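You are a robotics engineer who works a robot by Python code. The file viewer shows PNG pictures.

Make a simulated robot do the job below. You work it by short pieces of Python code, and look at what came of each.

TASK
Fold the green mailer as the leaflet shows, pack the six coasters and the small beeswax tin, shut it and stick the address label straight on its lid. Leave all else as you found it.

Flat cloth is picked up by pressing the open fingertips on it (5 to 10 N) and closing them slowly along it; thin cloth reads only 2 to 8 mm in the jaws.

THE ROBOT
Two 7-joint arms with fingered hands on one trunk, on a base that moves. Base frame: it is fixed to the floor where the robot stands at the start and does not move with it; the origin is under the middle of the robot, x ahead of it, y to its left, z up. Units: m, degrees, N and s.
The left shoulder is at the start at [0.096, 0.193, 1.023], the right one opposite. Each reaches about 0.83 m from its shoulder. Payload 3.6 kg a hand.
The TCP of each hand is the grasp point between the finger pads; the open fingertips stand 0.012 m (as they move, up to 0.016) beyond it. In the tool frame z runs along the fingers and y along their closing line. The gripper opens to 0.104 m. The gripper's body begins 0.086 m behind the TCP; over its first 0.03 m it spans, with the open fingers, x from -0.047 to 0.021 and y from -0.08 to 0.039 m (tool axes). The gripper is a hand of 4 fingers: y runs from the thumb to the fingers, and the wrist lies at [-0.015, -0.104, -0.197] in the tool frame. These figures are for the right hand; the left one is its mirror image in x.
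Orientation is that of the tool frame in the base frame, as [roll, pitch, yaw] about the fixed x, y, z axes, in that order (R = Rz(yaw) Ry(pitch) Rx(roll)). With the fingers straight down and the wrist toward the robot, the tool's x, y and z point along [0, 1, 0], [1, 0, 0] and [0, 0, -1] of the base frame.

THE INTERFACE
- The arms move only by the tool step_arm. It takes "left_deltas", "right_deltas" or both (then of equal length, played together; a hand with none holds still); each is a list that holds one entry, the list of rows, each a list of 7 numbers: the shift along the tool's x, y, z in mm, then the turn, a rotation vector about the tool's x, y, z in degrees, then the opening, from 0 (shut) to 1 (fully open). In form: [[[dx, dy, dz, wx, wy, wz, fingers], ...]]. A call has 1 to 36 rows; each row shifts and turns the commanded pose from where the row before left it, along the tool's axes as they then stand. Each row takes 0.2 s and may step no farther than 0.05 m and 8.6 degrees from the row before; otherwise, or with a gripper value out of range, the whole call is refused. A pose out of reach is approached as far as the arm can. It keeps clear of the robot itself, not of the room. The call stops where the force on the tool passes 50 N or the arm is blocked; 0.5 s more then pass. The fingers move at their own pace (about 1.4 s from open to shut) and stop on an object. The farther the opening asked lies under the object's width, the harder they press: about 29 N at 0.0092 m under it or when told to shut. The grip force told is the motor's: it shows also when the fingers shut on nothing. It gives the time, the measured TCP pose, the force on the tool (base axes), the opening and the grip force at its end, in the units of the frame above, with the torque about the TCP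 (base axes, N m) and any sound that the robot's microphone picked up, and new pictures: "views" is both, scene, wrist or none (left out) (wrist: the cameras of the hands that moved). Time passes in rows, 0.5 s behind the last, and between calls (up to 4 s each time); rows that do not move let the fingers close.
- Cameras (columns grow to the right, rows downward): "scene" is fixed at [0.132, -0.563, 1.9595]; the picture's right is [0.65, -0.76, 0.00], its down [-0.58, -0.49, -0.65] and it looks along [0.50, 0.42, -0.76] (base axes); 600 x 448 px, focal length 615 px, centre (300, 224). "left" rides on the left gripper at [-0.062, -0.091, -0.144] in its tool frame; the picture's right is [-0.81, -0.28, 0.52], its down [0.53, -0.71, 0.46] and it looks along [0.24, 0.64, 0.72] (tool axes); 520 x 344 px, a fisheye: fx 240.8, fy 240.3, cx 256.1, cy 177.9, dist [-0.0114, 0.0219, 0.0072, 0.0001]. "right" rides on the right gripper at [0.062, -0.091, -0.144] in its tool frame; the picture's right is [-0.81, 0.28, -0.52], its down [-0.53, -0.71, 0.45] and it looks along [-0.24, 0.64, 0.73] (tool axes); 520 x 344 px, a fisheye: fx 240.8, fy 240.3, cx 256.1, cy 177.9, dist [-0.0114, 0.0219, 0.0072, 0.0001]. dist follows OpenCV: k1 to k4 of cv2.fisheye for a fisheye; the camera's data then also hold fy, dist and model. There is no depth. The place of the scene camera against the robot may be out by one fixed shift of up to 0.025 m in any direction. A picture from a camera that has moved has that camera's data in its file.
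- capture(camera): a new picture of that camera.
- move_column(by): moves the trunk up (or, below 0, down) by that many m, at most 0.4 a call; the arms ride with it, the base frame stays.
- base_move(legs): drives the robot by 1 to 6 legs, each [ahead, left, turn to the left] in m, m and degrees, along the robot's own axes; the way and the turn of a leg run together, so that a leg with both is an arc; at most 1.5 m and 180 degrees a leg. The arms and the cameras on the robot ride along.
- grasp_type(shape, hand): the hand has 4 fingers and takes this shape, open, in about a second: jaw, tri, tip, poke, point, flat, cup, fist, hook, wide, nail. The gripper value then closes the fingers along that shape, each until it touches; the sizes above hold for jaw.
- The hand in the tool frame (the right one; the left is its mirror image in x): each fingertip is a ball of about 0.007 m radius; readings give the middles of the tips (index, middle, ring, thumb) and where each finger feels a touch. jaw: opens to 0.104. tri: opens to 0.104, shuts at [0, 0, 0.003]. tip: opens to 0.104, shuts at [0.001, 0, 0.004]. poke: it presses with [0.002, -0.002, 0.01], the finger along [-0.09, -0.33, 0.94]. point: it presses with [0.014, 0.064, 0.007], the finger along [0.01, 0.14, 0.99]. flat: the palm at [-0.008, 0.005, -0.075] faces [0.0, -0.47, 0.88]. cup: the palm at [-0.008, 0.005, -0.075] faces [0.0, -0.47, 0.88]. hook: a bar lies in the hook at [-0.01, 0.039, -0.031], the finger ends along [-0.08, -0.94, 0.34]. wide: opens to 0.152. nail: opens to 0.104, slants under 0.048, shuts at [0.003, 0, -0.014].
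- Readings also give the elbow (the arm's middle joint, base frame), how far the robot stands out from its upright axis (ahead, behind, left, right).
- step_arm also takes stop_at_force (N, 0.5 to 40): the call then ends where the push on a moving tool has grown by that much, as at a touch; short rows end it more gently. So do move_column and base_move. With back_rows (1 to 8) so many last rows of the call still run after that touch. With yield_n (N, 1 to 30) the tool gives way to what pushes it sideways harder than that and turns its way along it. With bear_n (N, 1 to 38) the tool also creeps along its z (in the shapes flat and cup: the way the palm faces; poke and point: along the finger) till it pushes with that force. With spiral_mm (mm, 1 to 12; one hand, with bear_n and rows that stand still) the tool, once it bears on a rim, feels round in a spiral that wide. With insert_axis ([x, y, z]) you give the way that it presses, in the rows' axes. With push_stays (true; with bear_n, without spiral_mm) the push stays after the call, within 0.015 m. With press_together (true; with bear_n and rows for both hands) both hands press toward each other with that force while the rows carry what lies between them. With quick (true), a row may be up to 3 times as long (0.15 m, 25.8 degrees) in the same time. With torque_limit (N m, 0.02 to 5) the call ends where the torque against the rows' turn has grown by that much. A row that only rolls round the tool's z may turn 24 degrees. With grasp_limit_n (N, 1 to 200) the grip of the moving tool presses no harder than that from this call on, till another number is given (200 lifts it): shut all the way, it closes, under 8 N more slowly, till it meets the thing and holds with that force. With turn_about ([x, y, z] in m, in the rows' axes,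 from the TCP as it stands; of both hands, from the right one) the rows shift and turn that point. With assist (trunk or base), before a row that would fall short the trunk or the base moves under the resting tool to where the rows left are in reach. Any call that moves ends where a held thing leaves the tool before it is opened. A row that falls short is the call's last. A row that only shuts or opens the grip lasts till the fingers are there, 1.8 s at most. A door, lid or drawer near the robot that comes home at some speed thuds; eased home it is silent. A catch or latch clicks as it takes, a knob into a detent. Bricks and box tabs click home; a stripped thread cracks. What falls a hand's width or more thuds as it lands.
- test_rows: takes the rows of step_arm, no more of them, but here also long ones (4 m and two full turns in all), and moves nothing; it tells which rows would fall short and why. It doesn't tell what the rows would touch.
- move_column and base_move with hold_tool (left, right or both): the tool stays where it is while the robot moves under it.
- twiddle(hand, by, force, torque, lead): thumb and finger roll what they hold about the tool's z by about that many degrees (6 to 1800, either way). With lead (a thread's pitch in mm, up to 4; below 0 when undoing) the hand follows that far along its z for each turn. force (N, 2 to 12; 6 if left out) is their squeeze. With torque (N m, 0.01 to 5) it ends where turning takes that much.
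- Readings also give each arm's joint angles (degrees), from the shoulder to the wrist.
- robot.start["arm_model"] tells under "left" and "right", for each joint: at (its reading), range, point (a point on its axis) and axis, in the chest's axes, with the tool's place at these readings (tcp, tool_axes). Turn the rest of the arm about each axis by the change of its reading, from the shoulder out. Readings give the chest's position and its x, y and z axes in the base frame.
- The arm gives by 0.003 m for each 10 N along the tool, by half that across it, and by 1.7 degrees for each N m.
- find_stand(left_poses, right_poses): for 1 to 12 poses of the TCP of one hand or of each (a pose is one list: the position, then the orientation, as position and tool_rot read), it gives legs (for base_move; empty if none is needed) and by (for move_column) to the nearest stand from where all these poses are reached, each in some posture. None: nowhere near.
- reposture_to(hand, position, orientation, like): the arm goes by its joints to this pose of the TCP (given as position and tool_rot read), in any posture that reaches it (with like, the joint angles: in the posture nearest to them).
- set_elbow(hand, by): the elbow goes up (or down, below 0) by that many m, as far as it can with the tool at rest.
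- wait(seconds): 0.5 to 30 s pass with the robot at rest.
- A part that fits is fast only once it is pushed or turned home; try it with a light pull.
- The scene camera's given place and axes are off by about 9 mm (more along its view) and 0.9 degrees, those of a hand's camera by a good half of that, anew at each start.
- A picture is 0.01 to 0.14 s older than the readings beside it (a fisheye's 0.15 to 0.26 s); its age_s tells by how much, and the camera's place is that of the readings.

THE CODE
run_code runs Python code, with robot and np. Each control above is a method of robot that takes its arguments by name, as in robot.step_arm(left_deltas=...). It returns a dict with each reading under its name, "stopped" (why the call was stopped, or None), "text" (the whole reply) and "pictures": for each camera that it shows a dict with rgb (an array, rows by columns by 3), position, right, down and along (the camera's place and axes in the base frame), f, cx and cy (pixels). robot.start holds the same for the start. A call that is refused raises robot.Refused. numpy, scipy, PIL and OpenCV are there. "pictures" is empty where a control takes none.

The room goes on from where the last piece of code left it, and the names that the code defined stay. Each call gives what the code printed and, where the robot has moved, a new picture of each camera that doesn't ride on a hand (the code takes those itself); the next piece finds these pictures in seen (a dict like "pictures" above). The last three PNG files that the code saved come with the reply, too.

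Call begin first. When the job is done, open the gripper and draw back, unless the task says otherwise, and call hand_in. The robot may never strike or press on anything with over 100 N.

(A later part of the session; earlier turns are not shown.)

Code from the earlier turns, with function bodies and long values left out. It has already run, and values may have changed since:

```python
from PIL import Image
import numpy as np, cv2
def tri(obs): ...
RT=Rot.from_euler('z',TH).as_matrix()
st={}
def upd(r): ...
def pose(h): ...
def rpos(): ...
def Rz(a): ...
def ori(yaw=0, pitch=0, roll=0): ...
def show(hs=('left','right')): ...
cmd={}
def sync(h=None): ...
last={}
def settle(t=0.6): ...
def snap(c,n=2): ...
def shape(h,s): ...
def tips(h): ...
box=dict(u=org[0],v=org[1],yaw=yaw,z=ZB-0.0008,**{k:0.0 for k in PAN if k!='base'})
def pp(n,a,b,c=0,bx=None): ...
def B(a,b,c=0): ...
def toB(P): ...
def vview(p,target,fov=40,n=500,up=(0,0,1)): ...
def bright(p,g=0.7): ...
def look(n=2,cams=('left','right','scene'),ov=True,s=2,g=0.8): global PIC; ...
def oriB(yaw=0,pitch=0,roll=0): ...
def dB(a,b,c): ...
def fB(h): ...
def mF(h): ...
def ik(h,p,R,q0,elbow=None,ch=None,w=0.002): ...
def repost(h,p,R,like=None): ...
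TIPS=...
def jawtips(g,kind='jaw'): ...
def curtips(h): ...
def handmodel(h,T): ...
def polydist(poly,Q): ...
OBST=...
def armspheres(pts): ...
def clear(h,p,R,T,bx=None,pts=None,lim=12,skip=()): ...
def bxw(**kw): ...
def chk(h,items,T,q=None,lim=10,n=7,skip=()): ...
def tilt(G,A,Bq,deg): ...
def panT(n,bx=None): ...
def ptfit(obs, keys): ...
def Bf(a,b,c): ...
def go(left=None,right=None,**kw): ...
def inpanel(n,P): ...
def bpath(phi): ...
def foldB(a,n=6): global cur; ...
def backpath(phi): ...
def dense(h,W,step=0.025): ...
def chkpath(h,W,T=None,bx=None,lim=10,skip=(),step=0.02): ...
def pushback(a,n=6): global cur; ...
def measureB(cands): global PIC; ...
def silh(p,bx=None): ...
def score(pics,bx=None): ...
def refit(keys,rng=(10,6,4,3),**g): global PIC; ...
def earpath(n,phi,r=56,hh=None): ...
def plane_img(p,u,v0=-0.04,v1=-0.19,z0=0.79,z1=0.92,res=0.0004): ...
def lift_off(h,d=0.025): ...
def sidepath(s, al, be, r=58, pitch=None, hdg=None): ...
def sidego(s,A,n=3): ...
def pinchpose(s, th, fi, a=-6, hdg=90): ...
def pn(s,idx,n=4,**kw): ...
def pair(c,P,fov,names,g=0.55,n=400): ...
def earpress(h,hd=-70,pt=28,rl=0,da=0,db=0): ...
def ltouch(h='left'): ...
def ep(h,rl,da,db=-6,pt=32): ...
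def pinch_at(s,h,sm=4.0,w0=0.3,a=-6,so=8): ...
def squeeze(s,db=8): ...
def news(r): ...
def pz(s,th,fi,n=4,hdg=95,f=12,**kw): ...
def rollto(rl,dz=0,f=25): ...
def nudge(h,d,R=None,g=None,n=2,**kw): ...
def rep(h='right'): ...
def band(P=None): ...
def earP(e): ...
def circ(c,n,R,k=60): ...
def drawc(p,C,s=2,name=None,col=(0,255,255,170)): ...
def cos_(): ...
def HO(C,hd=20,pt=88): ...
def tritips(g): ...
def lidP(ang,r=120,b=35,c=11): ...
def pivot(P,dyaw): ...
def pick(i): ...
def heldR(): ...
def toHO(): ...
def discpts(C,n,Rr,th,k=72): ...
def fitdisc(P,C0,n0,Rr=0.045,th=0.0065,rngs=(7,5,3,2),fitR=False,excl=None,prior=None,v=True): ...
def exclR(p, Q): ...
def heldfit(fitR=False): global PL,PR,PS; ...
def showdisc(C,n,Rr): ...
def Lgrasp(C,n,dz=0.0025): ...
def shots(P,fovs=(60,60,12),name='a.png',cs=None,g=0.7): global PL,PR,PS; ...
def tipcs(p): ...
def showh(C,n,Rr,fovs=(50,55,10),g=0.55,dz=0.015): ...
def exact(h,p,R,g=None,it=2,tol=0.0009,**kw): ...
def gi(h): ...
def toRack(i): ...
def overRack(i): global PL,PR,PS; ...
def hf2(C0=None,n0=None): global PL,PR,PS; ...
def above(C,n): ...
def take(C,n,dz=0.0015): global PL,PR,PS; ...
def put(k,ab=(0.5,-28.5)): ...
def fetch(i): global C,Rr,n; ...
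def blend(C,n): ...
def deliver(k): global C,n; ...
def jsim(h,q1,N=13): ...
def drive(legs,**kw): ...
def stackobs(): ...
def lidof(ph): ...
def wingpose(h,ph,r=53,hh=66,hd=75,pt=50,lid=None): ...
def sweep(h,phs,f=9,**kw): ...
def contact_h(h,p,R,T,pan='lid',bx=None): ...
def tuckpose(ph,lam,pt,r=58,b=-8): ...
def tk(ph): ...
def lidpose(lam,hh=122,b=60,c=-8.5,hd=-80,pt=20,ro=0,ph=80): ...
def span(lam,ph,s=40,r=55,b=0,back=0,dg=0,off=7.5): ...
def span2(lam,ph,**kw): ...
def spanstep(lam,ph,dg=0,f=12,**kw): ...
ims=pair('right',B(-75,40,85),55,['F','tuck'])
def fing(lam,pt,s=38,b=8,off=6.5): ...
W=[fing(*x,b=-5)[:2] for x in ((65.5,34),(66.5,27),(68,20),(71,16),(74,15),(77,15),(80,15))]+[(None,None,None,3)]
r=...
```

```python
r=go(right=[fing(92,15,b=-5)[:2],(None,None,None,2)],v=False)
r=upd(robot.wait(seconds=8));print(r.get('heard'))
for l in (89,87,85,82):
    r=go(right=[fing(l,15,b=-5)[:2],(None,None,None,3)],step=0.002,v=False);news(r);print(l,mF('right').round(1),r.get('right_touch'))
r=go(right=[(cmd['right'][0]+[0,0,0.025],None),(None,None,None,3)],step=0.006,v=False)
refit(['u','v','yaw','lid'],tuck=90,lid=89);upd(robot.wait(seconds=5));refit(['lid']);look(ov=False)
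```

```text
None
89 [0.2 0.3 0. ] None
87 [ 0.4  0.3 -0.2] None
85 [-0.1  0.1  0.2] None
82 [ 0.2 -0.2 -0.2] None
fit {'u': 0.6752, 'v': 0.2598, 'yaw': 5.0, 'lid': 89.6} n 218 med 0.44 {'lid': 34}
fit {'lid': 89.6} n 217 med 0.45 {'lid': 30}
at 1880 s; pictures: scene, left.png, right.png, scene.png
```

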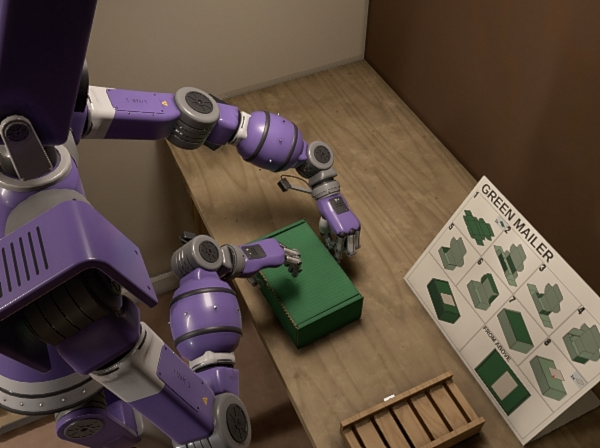

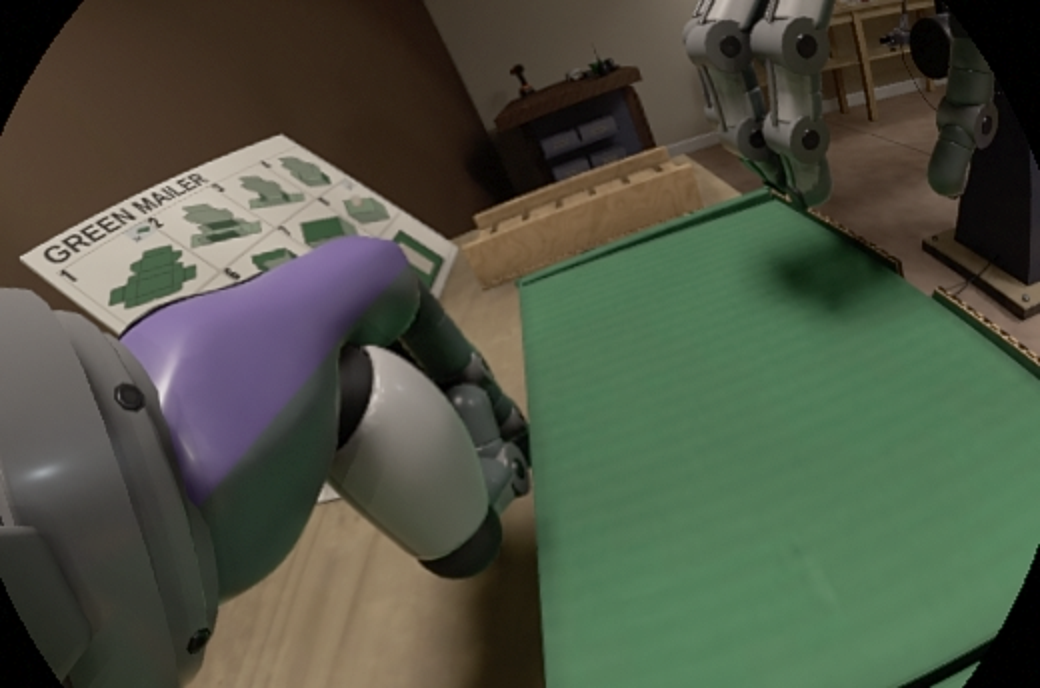

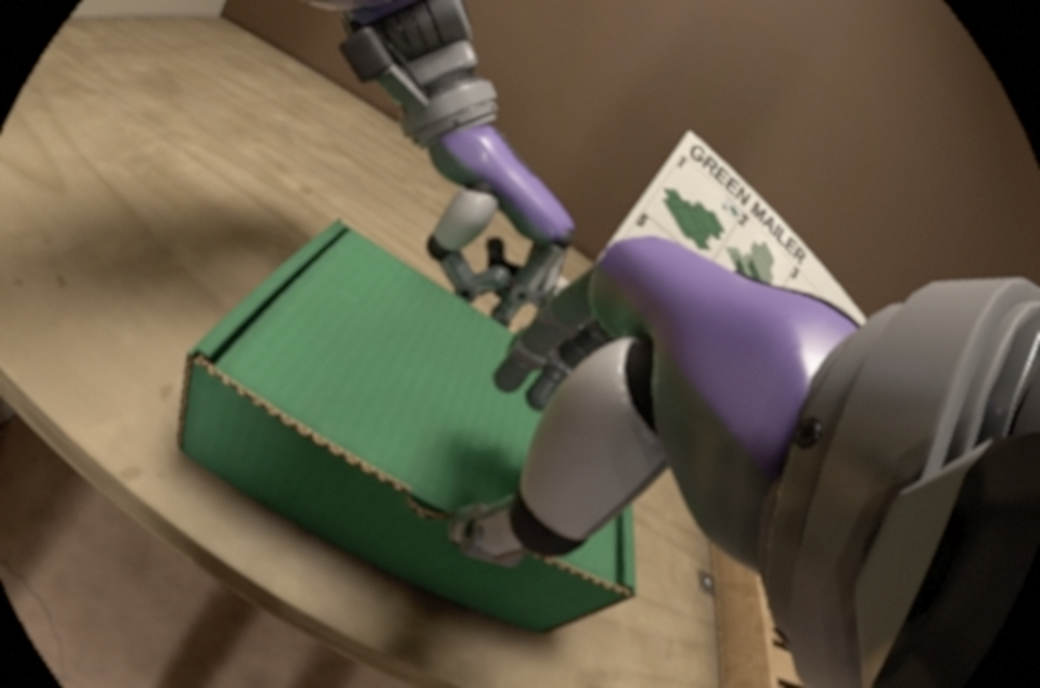

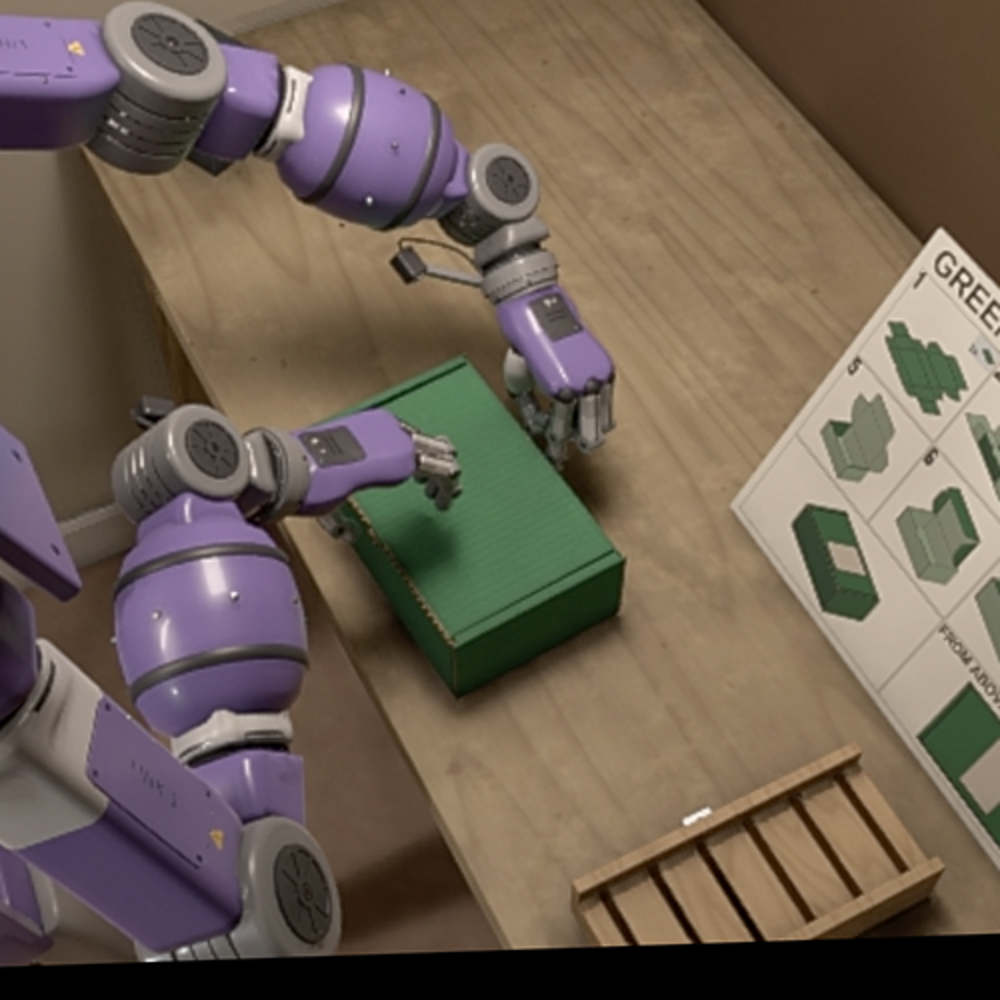

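```python
box.update(lid=90,tuck=90)
WL=[(cmd['left'][0]+dB(12,0,5),None),(B(92,40,170),None),(np.array([0.74,0.40,1.03]),ori(-50,20)),(None,None,None,2)]
WRr=[(cmd['right'][0]+[0,0,0.03],None),(np.array([0.66,0.05,0.98]),ori(5,20)),(np.array([0.66,-0.12,0.97]),ori(0,25)),(None,None,None,2)]
chkpath('left',WL,T=TIPS['poke'],lim=12);chkpath('right',WRr,lim=20)
r=go(left=WL,right=WRr,step=0.02,ang=6)
p,R=pose('left');qT,e,pts=ik('left',p,R,np.array([45,25,-20,100,50,-70,0.]),w=0.05);print(qT.round(),e);jsim('left',qT,9)
```

```text
n 15 ikerr 0 elb v 0.47..0.70 [ 113   58 -133  107  -32    3  118] [(9, 0, 'B/thumb'), (9, 0, 'lid/thumb'), (12, 1, 'B/indextip'), (12, 1, 'lid/indextip')]
n 24 ikerr 0 elb v -0.25..-0.05 [ 15  91 -51 121 -31 -34 117] []
left p [0.7408 0.4031 1.033 ] z [ 0.22 -0.26 -0.94] y [ 0.6  -0.72  0.35] F [0.1 0.4 0. ] w 0.0 gf 0.1 elb [0.46 0.7  1.33] q [ 112   59 -131  107  -38    4  124]
right p [ 0.6585 -0.1215  0.9688] z [ 0.42  0.   -0.91] y [0.91 0.   0.42] F [-0.5 -0.6 -0.1] w 0.0535 gf 0.0 elb [ 0.3  -0.25  1.29] q [ 10  91 -46 121 -31 -34 118]
  err left [0.8347 3.1151 3.    ] 0.3
  err right [-1.5369 -1.4775 -1.2   ] 0.3
[ 29.  35. -11. 107.  68. -65. -28.] 0.06488658841667838
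0.00 [0.741 0.401 1.032] elb [0.45 0.7  1.33] []
0.12 [0.778 0.348 1.07 ] elb [0.47 0.69 1.3 ] []
0.25 [0.807 0.317 1.101] elb [0.48 0.67 1.27] []
0.38 [0.827 0.308 1.118] elb [0.49 0.66 1.24] []
0.50 [0.837 0.315 1.118] elb [0.48 0.65 1.2 ] []
0.62 [0.833 0.332 1.102] elb [0.47 0.64 1.17] []
0.75 [0.814 0.353 1.077] elb [0.45 0.63 1.13] []
0.88 [0.782 0.376 1.052] elb [0.42 0.63 1.1 ] []
1.00 [0.741 0.403 1.033] elb [0.39 0.62 1.07] []
at 1884 s; pictures: scene
```

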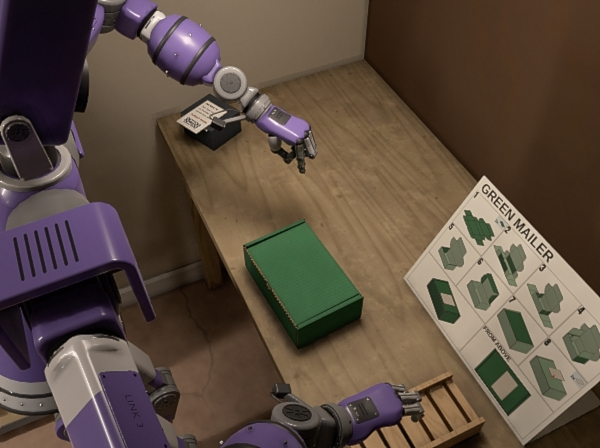

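```python
repost('left',p,R,like=qT)
p,R=pose('right');qR,e,pts=ik('right',p,R,np.array([10,25,0,120,0,-55,10.]),w=0.05);print(qR.round(),e);jsim('right',qR,9)
```

```text
left p [0.7408 0.4032 1.0316] z [ 0.22 -0.26 -0.94] y [ 0.6  -0.72  0.34] F [-0.3  0.3  0. ] w 0.0 gf 0.1 elb [0.39 0.62 1.08] q [ 29  37 -13 107  69 -64 -28]
[-17.  37.  20. 121.  36. -39.   6.] 0.11285135545774036
0.00 [ 0.659 -0.121  0.968] elb [ 0.3  -0.26  1.29] []
0.12 [ 0.677 -0.096  0.967] elb [ 0.3  -0.25  1.26] []
0.25 [ 0.69  -0.078  0.968] elb [ 0.29 -0.24  1.22] []
0.38 [ 0.698 -0.067  0.97 ] elb [ 0.29 -0.23  1.19] []
0.50 [ 0.701 -0.064  0.972] elb [ 0.27 -0.22  1.16] []
0.62 [ 0.699 -0.068  0.974] elb [ 0.26 -0.2   1.13] []
0.75 [ 0.692 -0.08   0.974] elb [ 0.24 -0.18  1.11] []
0.88 [ 0.679 -0.098  0.972] elb [ 0.22 -0.16  1.09] []
1.00 [ 0.659 -0.121  0.969] elb [ 0.19 -0.14  1.07] []
at 1889 s; pictures: scene
```

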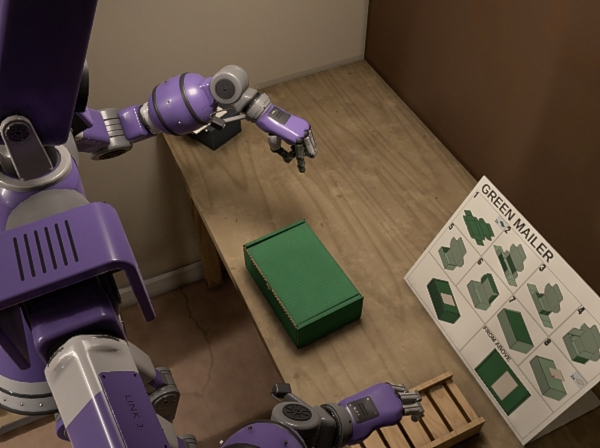

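```python
repost('right',p,R,like=qR)
W=[(np.array([0.82,-0.22,0.96]),ori(5,15)),(None,None,None,2)]
chkpath('right',W,lim=40);r=go(right=W,step=0.02,v=False,stop_at_force=5);news(r)
settle();PR=snap('right',6);PS=snap('scene',8)
Image.fromarray(vview(PR,np.array([0.965,-0.12,0.88]),60,1000)['rgb'].clip(0,255).astype(np.uint8)).save('a.png')
VS=vview(PS,np.array([0.965,-0.12,0.88]),12,1000);Image.fromarray(VS['rgb'].clip(0,255).astype(np.uint8)).save('b.png')
```

```text
right p [ 0.6588 -0.122   0.9679] z [ 0.42  0.   -0.91] y [0.91 0.   0.42] F [-0.3 -0.7 -0.4] w 0.0535 gf 0.1 elb [ 0.19 -0.14  1.08] q [-17  37  20 121  37 -39   6]
n 12 ikerr 0 elb v -0.18..-0.15 [ 34  47  -6  68  64 -45 -24] []
at 1901 s; pictures: scene, a.png, b.png
```

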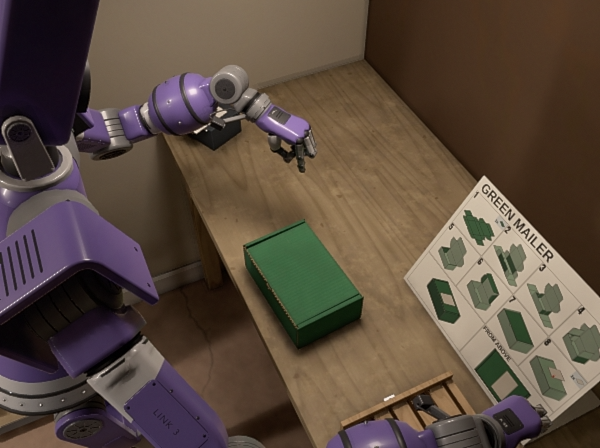

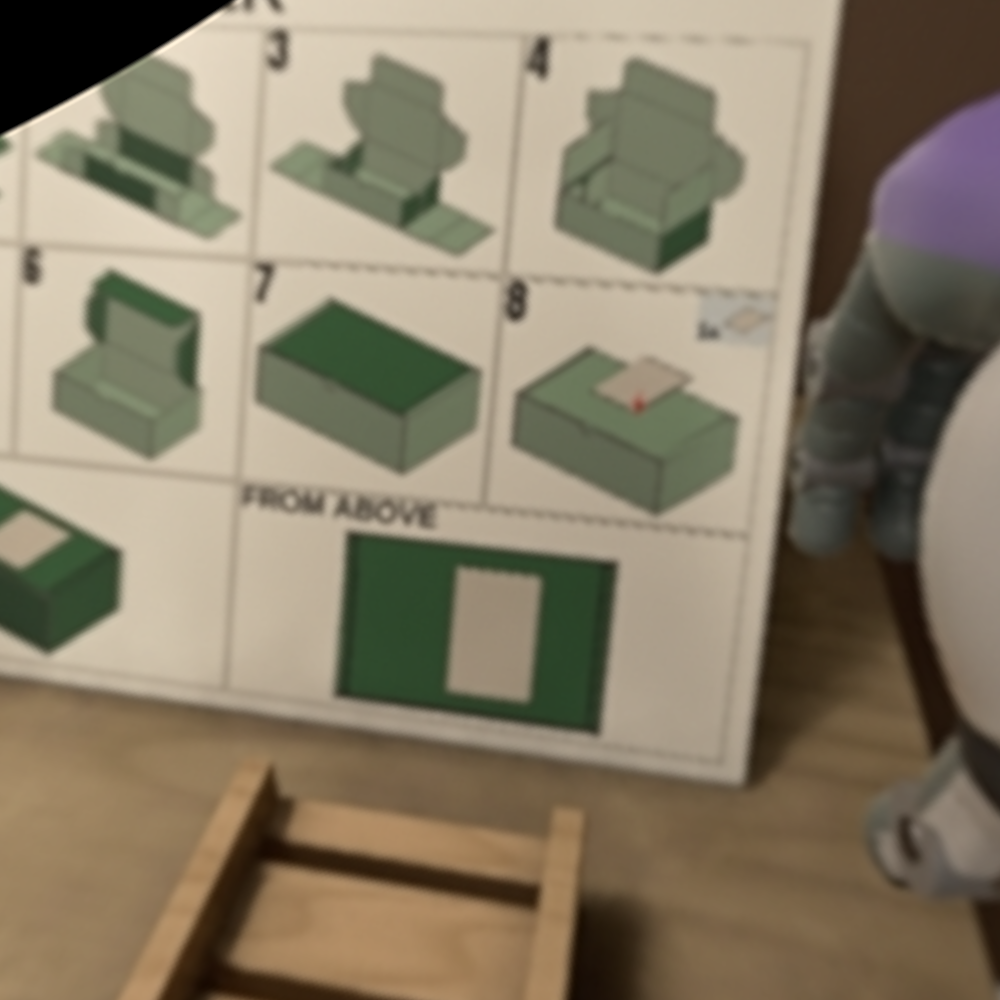

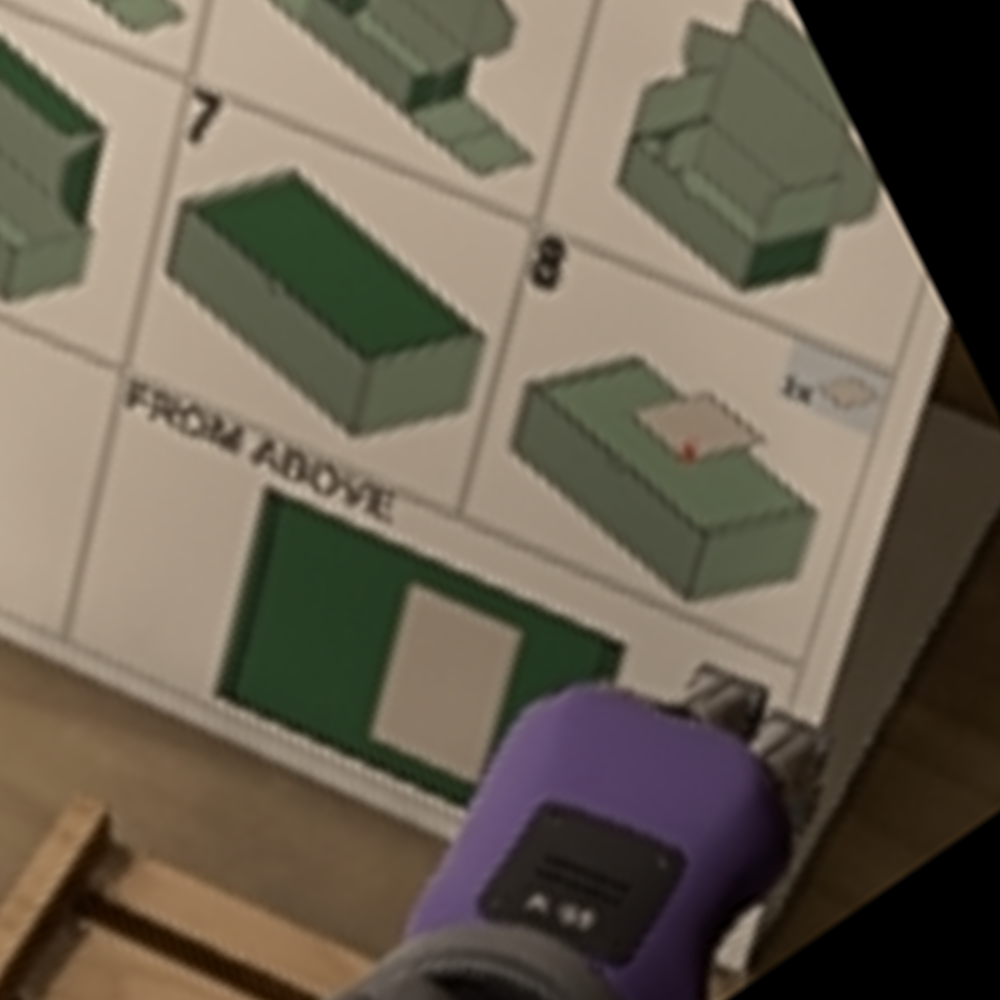

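```python
H=cv2.getPerspectiveTransform(np.float32([(348,533),(618,563),(600,735),(335,695)]),np.float32([(77.5,122),(77.5,-122),(-77.5,-122),(-77.5,122)]))
Lb=cv2.perspectiveTransform(np.float32([[(456,566),(543,576),(531,704),(445,692)]]),H)[0];print(Lb.round(1),Lb.mean(0))
WRr=[(np.array([0.66,-0.16,0.97]),ori(0,25)),(None,None,None,2)]
WL=[(np.array([0.70,0.55,1.02]),ori(-10,20)),(None,None,None,2)]
r=go(right=WRr,left=WL,step=0.02,ang=6,v=False);news(r)
shape('left','tri');settle();sync();show();print(st['stands out'],rpos()[0])
```

```text
[[ 58.3  18.9]
 [ 58.4 -59.1]
 [-58.7 -59.6]
 [-59.2  18.6]] [ -0.2768 -20.2832]
left p [0.7012 0.5482 1.0217] z [ 0.34 -0.06 -0.94] y [ 0.92 -0.17  0.35] F [-0.5 -0.4 -0.4] w 0.0992 gf 0.1 elb [0.28 0.63 1.06] q [  3  37  11 124  40 -60   3]
right p [ 0.6611 -0.1588  0.9718] z [ 0.42  0.   -0.91] y [ 0.91 -0.    0.42] F [-0.9 -0.7 -0.2] w 0.0535 gf 0.0 elb [ 0.19 -0.16  1.09] q [-19  42  23 115  44 -34   4]
[0.508, 0.26, 0.456, 0.492] [0.2607 0.2524]
at 1905 s; pictures: scene
```

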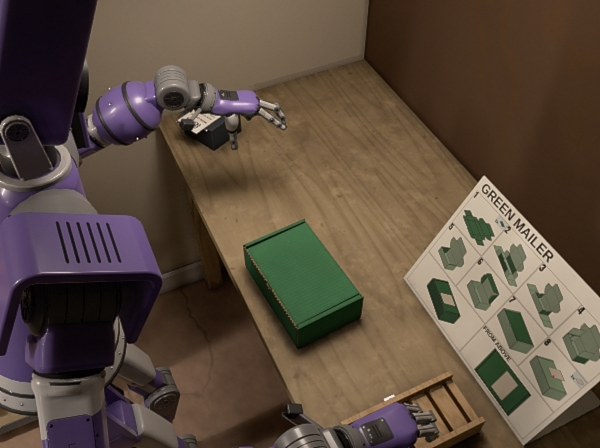

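```python
OBST['shelf']=([(106,625),(106,972),(-300,972),(-300,625)],2000)
WL=[(np.array([0.62,0.70,1.01]),ori(20,20),0.3),(np.array([0.56,0.80,0.97]),ori(45,20)),(None,None,None,2)]
chkpath('left',WL,lim=70);r=go(left=WL,test=True)
r=go(left=WL,step=0.02,ang=6,stop_at_force=6)
DC=np.array([0.645,0.845,0.875])
settle();D1=snap('left',4);DS=snap('scene',6)
Image.fromarray(vview(D1,DC,45,1000)['rgb'].clip(0,255).astype(np.uint8)).save('a.png')
```

```text
n 18 ikerr 0 elb v 0.56..0.63 [-11  18  43 120  11 -60  20] [(27, 10, 'shelf/elbow')]
every row is in reach
left fingertips at the last pose, as now bent (base frame): [[0.896, 0.509, 0.986], [0.891, 0.525, 0.985], [0.808, 0.512, 1.018], [0.79, 0.477, 0.947]]
left p [0.5575 0.803  0.9688] z [ 0.24  0.24 -0.94] y [0.66 0.67 0.34] F [ 0.  -0.1 -0.2] w 0.0322 gf 0.0 elb [0.19 0.56 1.03] q [-11  18  44 120  12 -60  20]
  err left [-2.4988  2.9924 -1.2   ] 0.4
at 1918 s; pictures: scene, a.png
```

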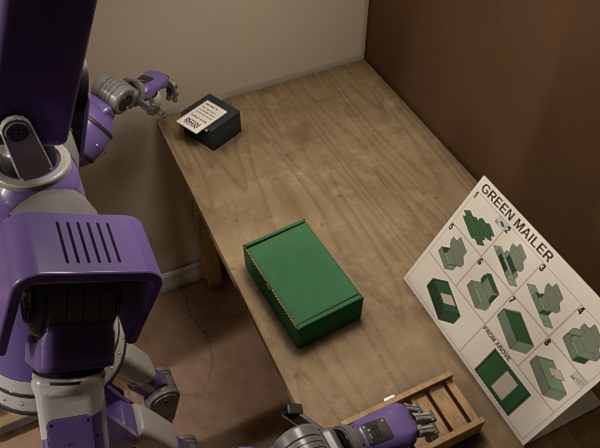

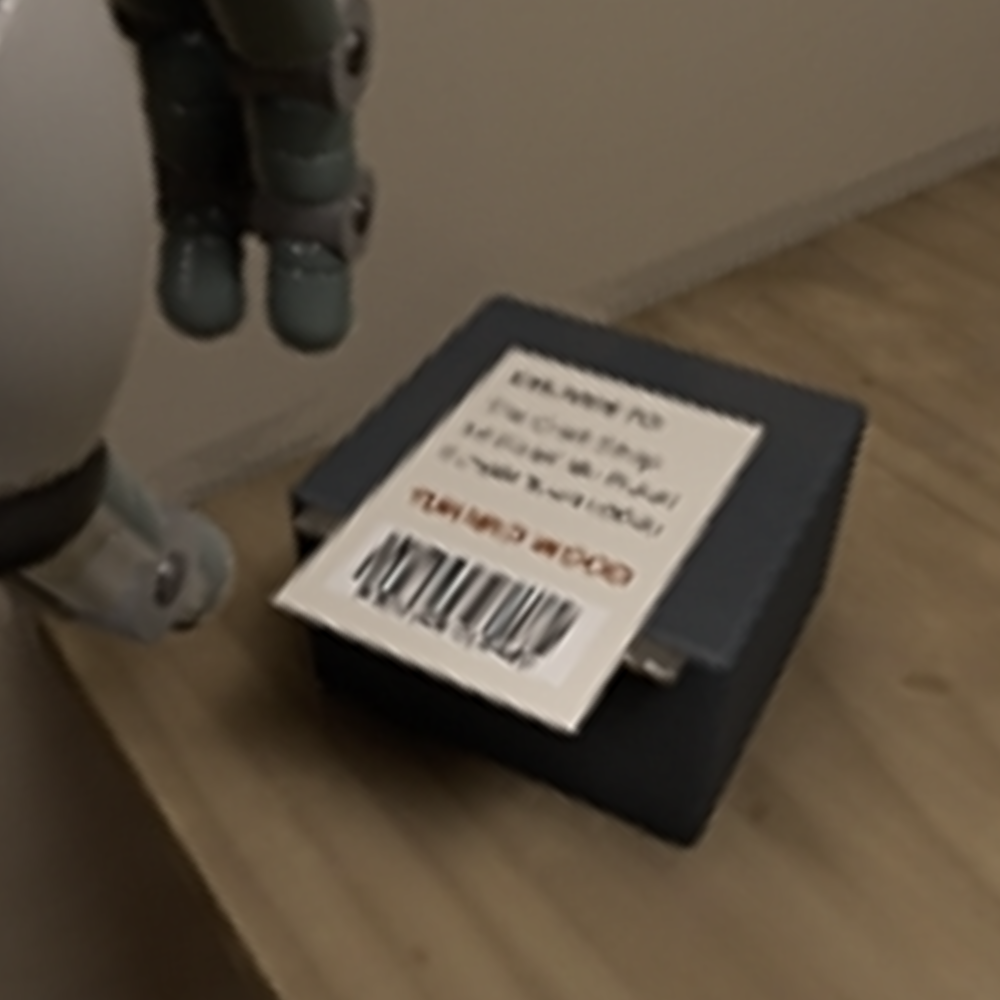

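```python
VD1=vview(D1,DC,45,1000)
VS=vview(DS,DC,8,1000);Image.fromarray(VS['rgb'].clip(0,255).astype(np.uint8)).save('b.png')
WL=[(np.array([0.53,0.76,0.90]),ori(45,50)),(None,None,None,2)]
chkpath('left',WL,lim=60);r=go(left=WL,test=True)
```

```text
n 7 ikerr 0 elb v 0.41..0.53 [-14 -10  45 106  -6   4  15] [(57, 3, 'disp/indextip'), (58, 0, 'shelf/elbow')]
every row is in reach
left fingertips at the last pose, as now bent (base frame): [[0.816, 0.472, 0.914], [0.81, 0.488, 0.914], [0.744, 0.481, 0.93], [0.784, 0.469, 0.879]]
at 1918 s; pictures: scene, b.png
```

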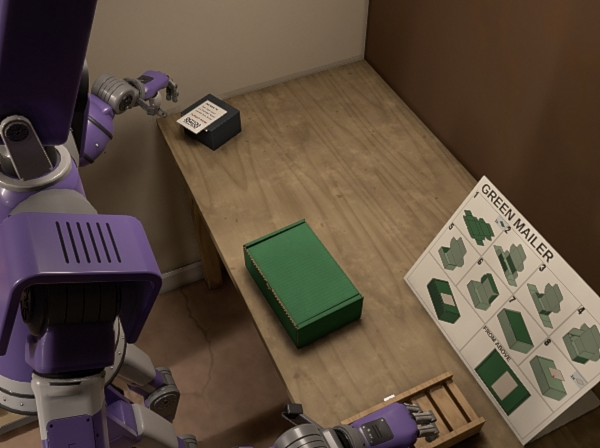

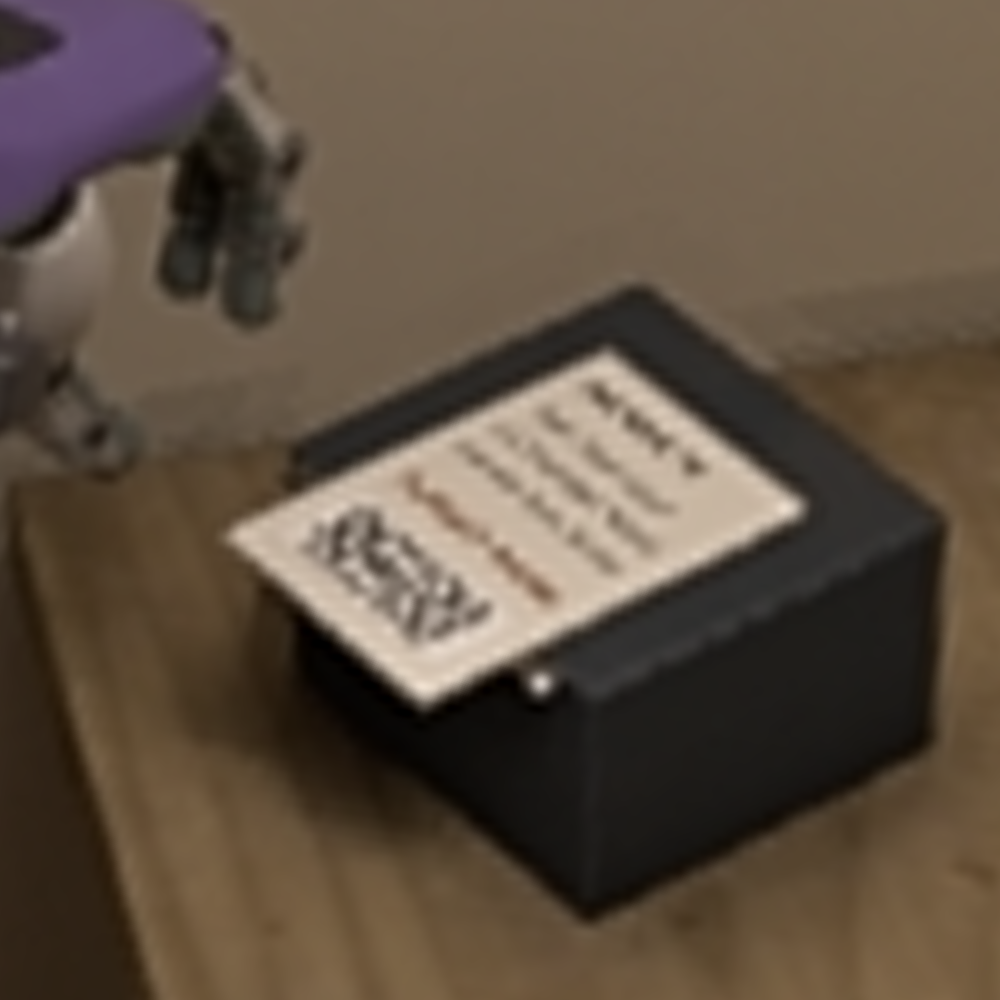

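```python
cD=[(512,348),(766,427),(576,733),(272,601),(295,490),(722,668),(866,408),(500,293)]
cS=[(610,345),(812,510),(422,712),(220,540),(298,445),(590,692),(945,520),(640,283)]
X=[]
for a,b in zip(cD,cS):
    x,e=tri([(VD1,*a),(VS,*b)]);X.append(x);print(x.round(4),np.round(e,4))
X=np.array(X);print('w',np.linalg.norm(X[0]-X[1]),np.linalg.norm(X[2]-X[3]),'l',np.linalg.norm(X[0]-X[3]),np.linalg.norm(X[1]-X[2]))
d=(X[0]+X[1]-X[2]-X[3])/2;print(np.degrees(np.arctan2(d[1],d[0])))
```

```text
[0.6825 0.8914 0.8799] [0.0004 0.0004]
[0.7161 0.8242 0.8773] [0.001 0.001]
[0.6134 0.7764 0.8745] [0.0026 0.0026]
[0.5781 0.8387 0.8819] [0.0025 0.0025]
[0.6013 0.8687 0.8822] [0.0012 0.0012]
[0.6506 0.772  0.8758] [0.0008 0.0008]
[0.7466 0.8164 0.875 ] [0.0009 0.0009]
[0.6953 0.9146 0.8806] [0.0005 0.0005]
w 0.07521470284103053 0.0719420928576359 l 0.11697611846213797 0.11333578020243619
25.89771922574787
at 1918 s; pictures: none, as the robot has not moved
```

```python
LN=np.array([0.5958,0.8075,0.878]);LH=26.0
WL=[(np.array([0.56,0.765,0.94]),ori(30,35)),(None,None,None,2)]
r=go(left=WL,step=0.02,v=False,stop_at_force=6);news(r);show(['left'])
r=upd(robot.move_column(by=-0.2,hold_tool='both'));news(r);settle();sync();show()
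def Lp(d,pt=82,dz=0,hd=None,side=0):
    hd=LH if hd is None else hd
    return LN+Rz(LH)@np.array([d,side,dz])/1000,ori(hd,pt)
WL=[(np.array([0.545,0.775,0.91]),ori(27,60)),Lp(-45),Lp(9)]
chkpath('left',WL,T=tritips(0.3),lim=45,skip=('disp',));r=go(left=WL,test=True)
```

```text
left p [0.558  0.7658 0.9397] z [ 0.49  0.29 -0.82] y [0.71 0.41 0.57] F [-0.6  0.5  0.3] w 0.0322 gf 0.0 elb [0.12 0.54 1.05] q [-25  15  39 116  21 -23  11]
NEWS ['the left forearm leant on something, up to 57 N', 'hardest press of base, trunk or arm so far: 56 N', 'stopped: the arm was blocked (left forearm on something outside, left, 1.00 m up); the commanded pose is now the measured one']
left p [0.5546 0.7671 0.9401] z [ 0.49  0.28 -0.82] y [0.71 0.42 0.57] F [-0.4 -0.1  0. ] w 0.0322 gf 0.0 elb [0.12 0.56 0.97] q [-21  18  59 137  37 -38  16]
right p [ 0.6615 -0.1576  0.9721] z [ 0.43  0.   -0.9 ] y [ 0.9  -0.    0.43] F [0.2 0.5 0.1] w 0.0535 gf 0.1 elb [ 0.2  -0.19  1.04] q [-20  48  54 135  58 -46  13]
n 9 ikerr 0 elb v 0.53..0.57 [-5 21 34 87 25 48 11] [(23, 0, 'shelf/elbow'), (37, 2, 'shelf/fore'), (37, 8, 'table/thenar'), (39, 8, 'table/thumb')]
every row is in reach
left fingertips at the last pose, as now bent (base frame): [[0.893, 0.479, 0.901], [0.893, 0.497, 0.901], [0.83, 0.512, 0.879], [0.885, 0.488, 0.854]]
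at 1924 s; hardest press of base, trunk or arm so far: 56 N; pictures: scene
```

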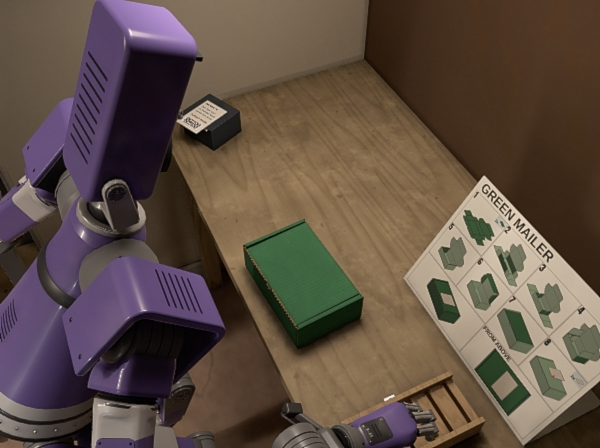

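```python
print(r['text'][:200]);print(st['trunk travel left (down, up)'],st['stands out'],st['chest position'])
drive([[0.0,-0.07,0]])
print(last['r']['text'][-600:])
PS=snap('scene',3);Image.fromarray(bright(PS,0.6)['rgb'].clip(0,255).astype(np.uint8)).resize((1200,896),Image.LANCZOS).save('b.png')
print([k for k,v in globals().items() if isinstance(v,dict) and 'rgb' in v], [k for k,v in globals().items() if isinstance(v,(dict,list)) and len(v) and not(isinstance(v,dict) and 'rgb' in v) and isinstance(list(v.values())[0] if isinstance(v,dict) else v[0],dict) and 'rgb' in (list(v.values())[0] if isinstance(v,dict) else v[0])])
```

```text
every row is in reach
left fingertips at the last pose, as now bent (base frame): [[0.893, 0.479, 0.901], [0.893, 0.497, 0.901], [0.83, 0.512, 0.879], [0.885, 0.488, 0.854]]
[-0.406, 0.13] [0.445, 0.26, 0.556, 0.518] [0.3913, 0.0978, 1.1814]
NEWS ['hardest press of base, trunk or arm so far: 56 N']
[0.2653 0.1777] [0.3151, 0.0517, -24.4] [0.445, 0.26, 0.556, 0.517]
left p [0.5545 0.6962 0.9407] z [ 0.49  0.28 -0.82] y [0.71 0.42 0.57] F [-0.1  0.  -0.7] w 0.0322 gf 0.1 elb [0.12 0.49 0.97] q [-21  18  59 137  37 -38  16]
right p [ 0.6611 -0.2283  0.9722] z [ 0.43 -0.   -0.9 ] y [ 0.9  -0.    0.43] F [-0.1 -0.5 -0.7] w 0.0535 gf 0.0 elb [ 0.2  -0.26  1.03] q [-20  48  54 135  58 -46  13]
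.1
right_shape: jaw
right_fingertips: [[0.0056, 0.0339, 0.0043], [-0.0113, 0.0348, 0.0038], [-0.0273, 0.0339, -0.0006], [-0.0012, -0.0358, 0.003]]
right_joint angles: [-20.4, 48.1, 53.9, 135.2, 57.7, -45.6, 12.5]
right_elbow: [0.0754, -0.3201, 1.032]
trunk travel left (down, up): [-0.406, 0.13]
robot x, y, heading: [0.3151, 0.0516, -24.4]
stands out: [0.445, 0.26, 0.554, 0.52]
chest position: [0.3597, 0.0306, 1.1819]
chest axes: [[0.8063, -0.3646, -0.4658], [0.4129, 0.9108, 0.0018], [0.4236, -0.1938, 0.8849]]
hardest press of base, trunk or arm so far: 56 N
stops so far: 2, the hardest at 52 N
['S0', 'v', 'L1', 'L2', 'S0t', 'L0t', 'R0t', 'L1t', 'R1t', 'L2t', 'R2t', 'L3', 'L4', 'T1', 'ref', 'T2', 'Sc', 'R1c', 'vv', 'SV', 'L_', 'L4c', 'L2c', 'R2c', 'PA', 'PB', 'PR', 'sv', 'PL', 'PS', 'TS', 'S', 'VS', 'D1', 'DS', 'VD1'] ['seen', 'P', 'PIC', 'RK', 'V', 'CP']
at 1926 s; hardest press of base, trunk or arm so far: 56 N; pictures: scene, b.png
```

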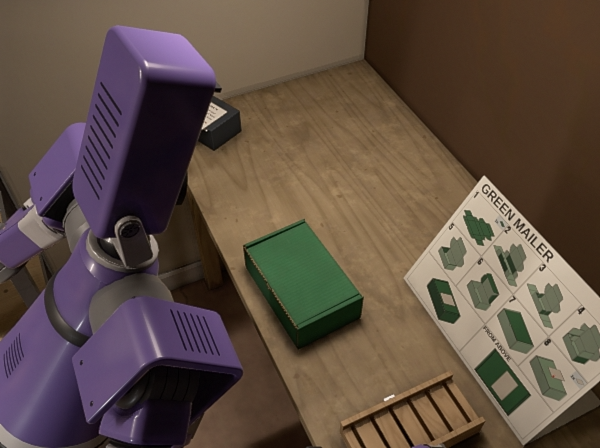

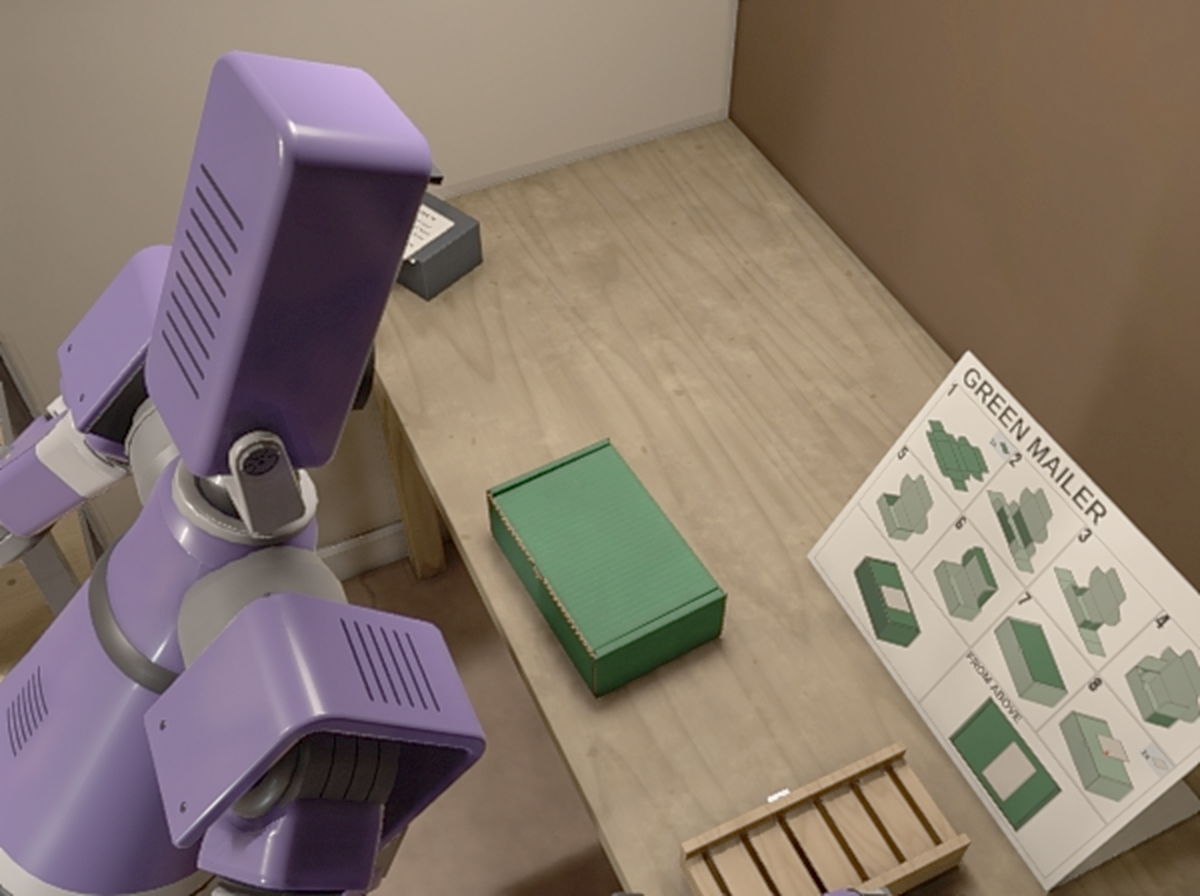

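```python
OBST['shelf']=([(140,590),(140,972),(-300,972),(-300,590)],2000)
def elbtrace(h,W,step=0.02):
    q=np.array(st[h+'_joint angles'])
    for k,p,R,_ in dense(h,W,step):
        q,e,pts=ik(h,p,R,q,w=0.02)
        if k%2==0: print(k,p.round(3),'e %.0f'%e,q.round().astype(int),'elb',pts[3].round(2),clear(h,p,R,tritips(0.3),box,pts,45)[:3])
WL=[(np.array([0.56,0.76,0.93]),ori(27,45)),(np.array([0.55,0.78,0.90]),ori(26,65)),Lp(-45),Lp(9)]
elbtrace('left',WL);r=go(left=WL,test=True)
```

```text
0 [0.556 0.712 0.938] e 0 [-23  19  59 133  39 -31  13] elb [0.12 0.5  0.98] [(29, 'shelf', 'elbow'), (33, 'shelf', 'fore')]
2 [0.559 0.744 0.933] e 0 [-27  23  57 124  44 -16  10] elb [0.11 0.52 1.  ] [(9, 'shelf', 'elbow'), (14, 'shelf', 'fore')]
4 [0.557 0.767 0.92 ] e 0 [-30  26  51 114  45   6   9] elb [0.11 0.53 1.01] [(-4, 'shelf', 'elbow'), (3, 'shelf', 'fore')]
6 [0.55 0.78 0.9 ] e 0 [-26  27  42 100  39  31  12] elb [0.13 0.53 1.  ] [(-8, 'shelf', 'elbow'), (9, 'shelf', 'fore'), (44, 'disp', 'middletip')]
8 [0.555 0.788 0.878] e 0 [-11  28  33  79  33  57  15] elb [0.18 0.53 0.95] [(5, 'shelf', 'elbow'), (33, 'disp', 'indextip'), (33, 'disp', 'middletip')]
10 [0.588 0.804 0.878] e 0 [-5 32 31 74 33 56 15] elb [0.21 0.55 0.94] [(1, 'disp', 'thumbtip'), (7, 'disp', 'middletip'), (8, 'disp', 'indextip')]
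every row is in reach
left fingertips at the last pose, as now bent (base frame): [[0.893, 0.479, 0.9], [0.893, 0.497, 0.9], [0.829, 0.511, 0.879], [0.885, 0.488, 0.854]]
at 1926 s; hardest press of base, trunk or arm so far: 56 N; pictures: scene
```

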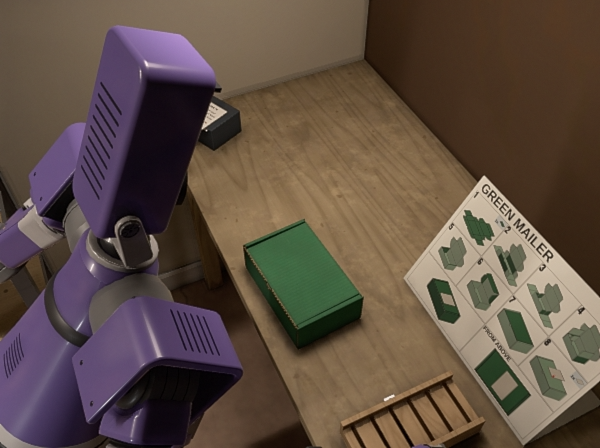

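```python
r=upd(robot.set_elbow(hand='left',by=-0.1));news(r);settle();sync('left');show(['left'])
WL=[(np.array([0.56,0.70,0.93]),ori(20,50)),(np.array([0.55,0.72,0.90]),ori(24,75)),Lp(-50),Lp(9)]
elbtrace('left',WL)
```

```text
NEWS ['hardest press of base, trunk or arm so far: 56 N']
left p [0.5547 0.6956 0.94  ] z [ 0.49  0.28 -0.82] y [0.71 0.42 0.57] F [-0.3 -0.1  0.1] w 0.0322 gf 0.0 elb [0.24 0.42 0.88] q [  9   3  70 137  48 -62 -18]
0 [0.557 0.698 0.935] e 0 [  7   0  72 132  64 -53 -33] elb [0.23 0.4  0.88] []
2 [0.557 0.707 0.92 ] e 0 [ 15  -6  77 119  94 -52 -70] elb [0.27 0.37 0.87] []
4 [0.55 0.72 0.9 ] e 0 [ 26  -8  86 102 114 -62 -97] elb [0.32 0.36 0.86] []
6 [0.55  0.753 0.889] e 0 [  28   -2   87   92  118  -66 -103] elb [0.34 0.39 0.86] []
8 [0.551 0.786 0.878] e 0 [  31    4   89   79  121  -70 -110] elb [0.35 0.42 0.86] [(37, 'disp', 'indextip'), (37, 'disp', 'middletip'), (42, 'disp', 'thumbtip')]
10 [0.586 0.803 0.878] e 0 [  34    8   87   74  119  -68 -112] elb [0.37 0.44 0.87] [(2, 'disp', 'thumbtip'), (8, 'disp', 'indextip'), (8, 'disp', 'middletip')]
at 1928 s; hardest press of base, trunk or arm so far: 56 N; pictures: scene
```

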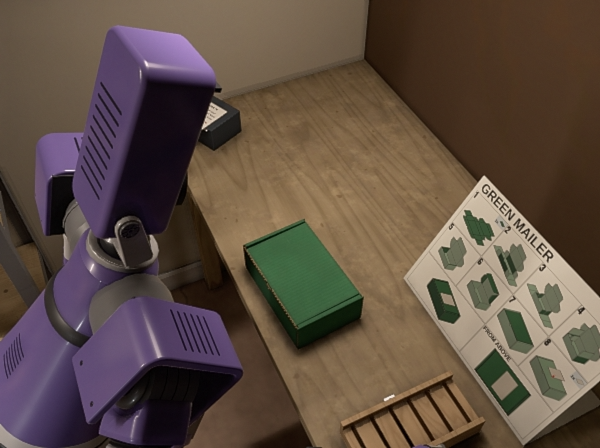

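```python
def news(r):
    t=[l for l in r['text'].split('\n') if any(k in l for k in ('heard','click','stopped','leant','out of reach','blocked','thud','crack','fell','left the tool')) and 'so far' not in l]
    if t: print('NEWS',t)
r=go(left=WL[:3],test=True)
for w in WL[:3]:
    r=go(left=[w,(None,None,None,2)],step=0.015,ang=5,v=False,stop_at_force=5);news(r);show(['left'])
    if r['stopped'] or pose('left')[0][0]<0 : break
    e=RT.T@np.array(st['left_elbow']) if False else None
settle();D2=snap('left',4)
VD2=vview(D2,LN+[0.02,0.01,0],50,1000);Image.fromarray(bright(VD2,0.7)['rgb'].clip(0,255).astype(np.uint8)).save('a.png')
```

```text
every row is in reach
left fingertips at the last pose, as now bent (base frame): [[0.834, 0.478, 0.901], [0.834, 0.496, 0.901], [0.771, 0.51, 0.879], [0.826, 0.487, 0.854]]
left p [0.559  0.7003 0.9304] z [ 0.72  0.26 -0.64] y [0.6  0.22 0.77] F [ 0.1 -0.7 -0.6] w 0.0322 gf 0.0 elb [0.21 0.4  0.88] q [  4   0  70 125  83 -46 -51]
left p [0.5502 0.7216 0.9011] z [ 0.88  0.4  -0.26] y [0.24 0.1  0.97] F [ 0.  -0.3 -0.1] w 0.0322 gf 0.1 elb [0.25 0.37 0.87] q [  11   -5   70  102  132  -48 -108]
left p [0.5517 0.7862 0.8789] z [ 0.89  0.43 -0.14] y [0.13 0.06 0.99] F [-1.1 -0.4 -0.2] w 0.0322 gf 0.1 elb [0.29 0.43 0.87] q [  18    6   74   79  141  -60 -120]
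at 1935 s; hardest press of base, trunk or arm so far: 56 N; pictures: scene, a.png
```

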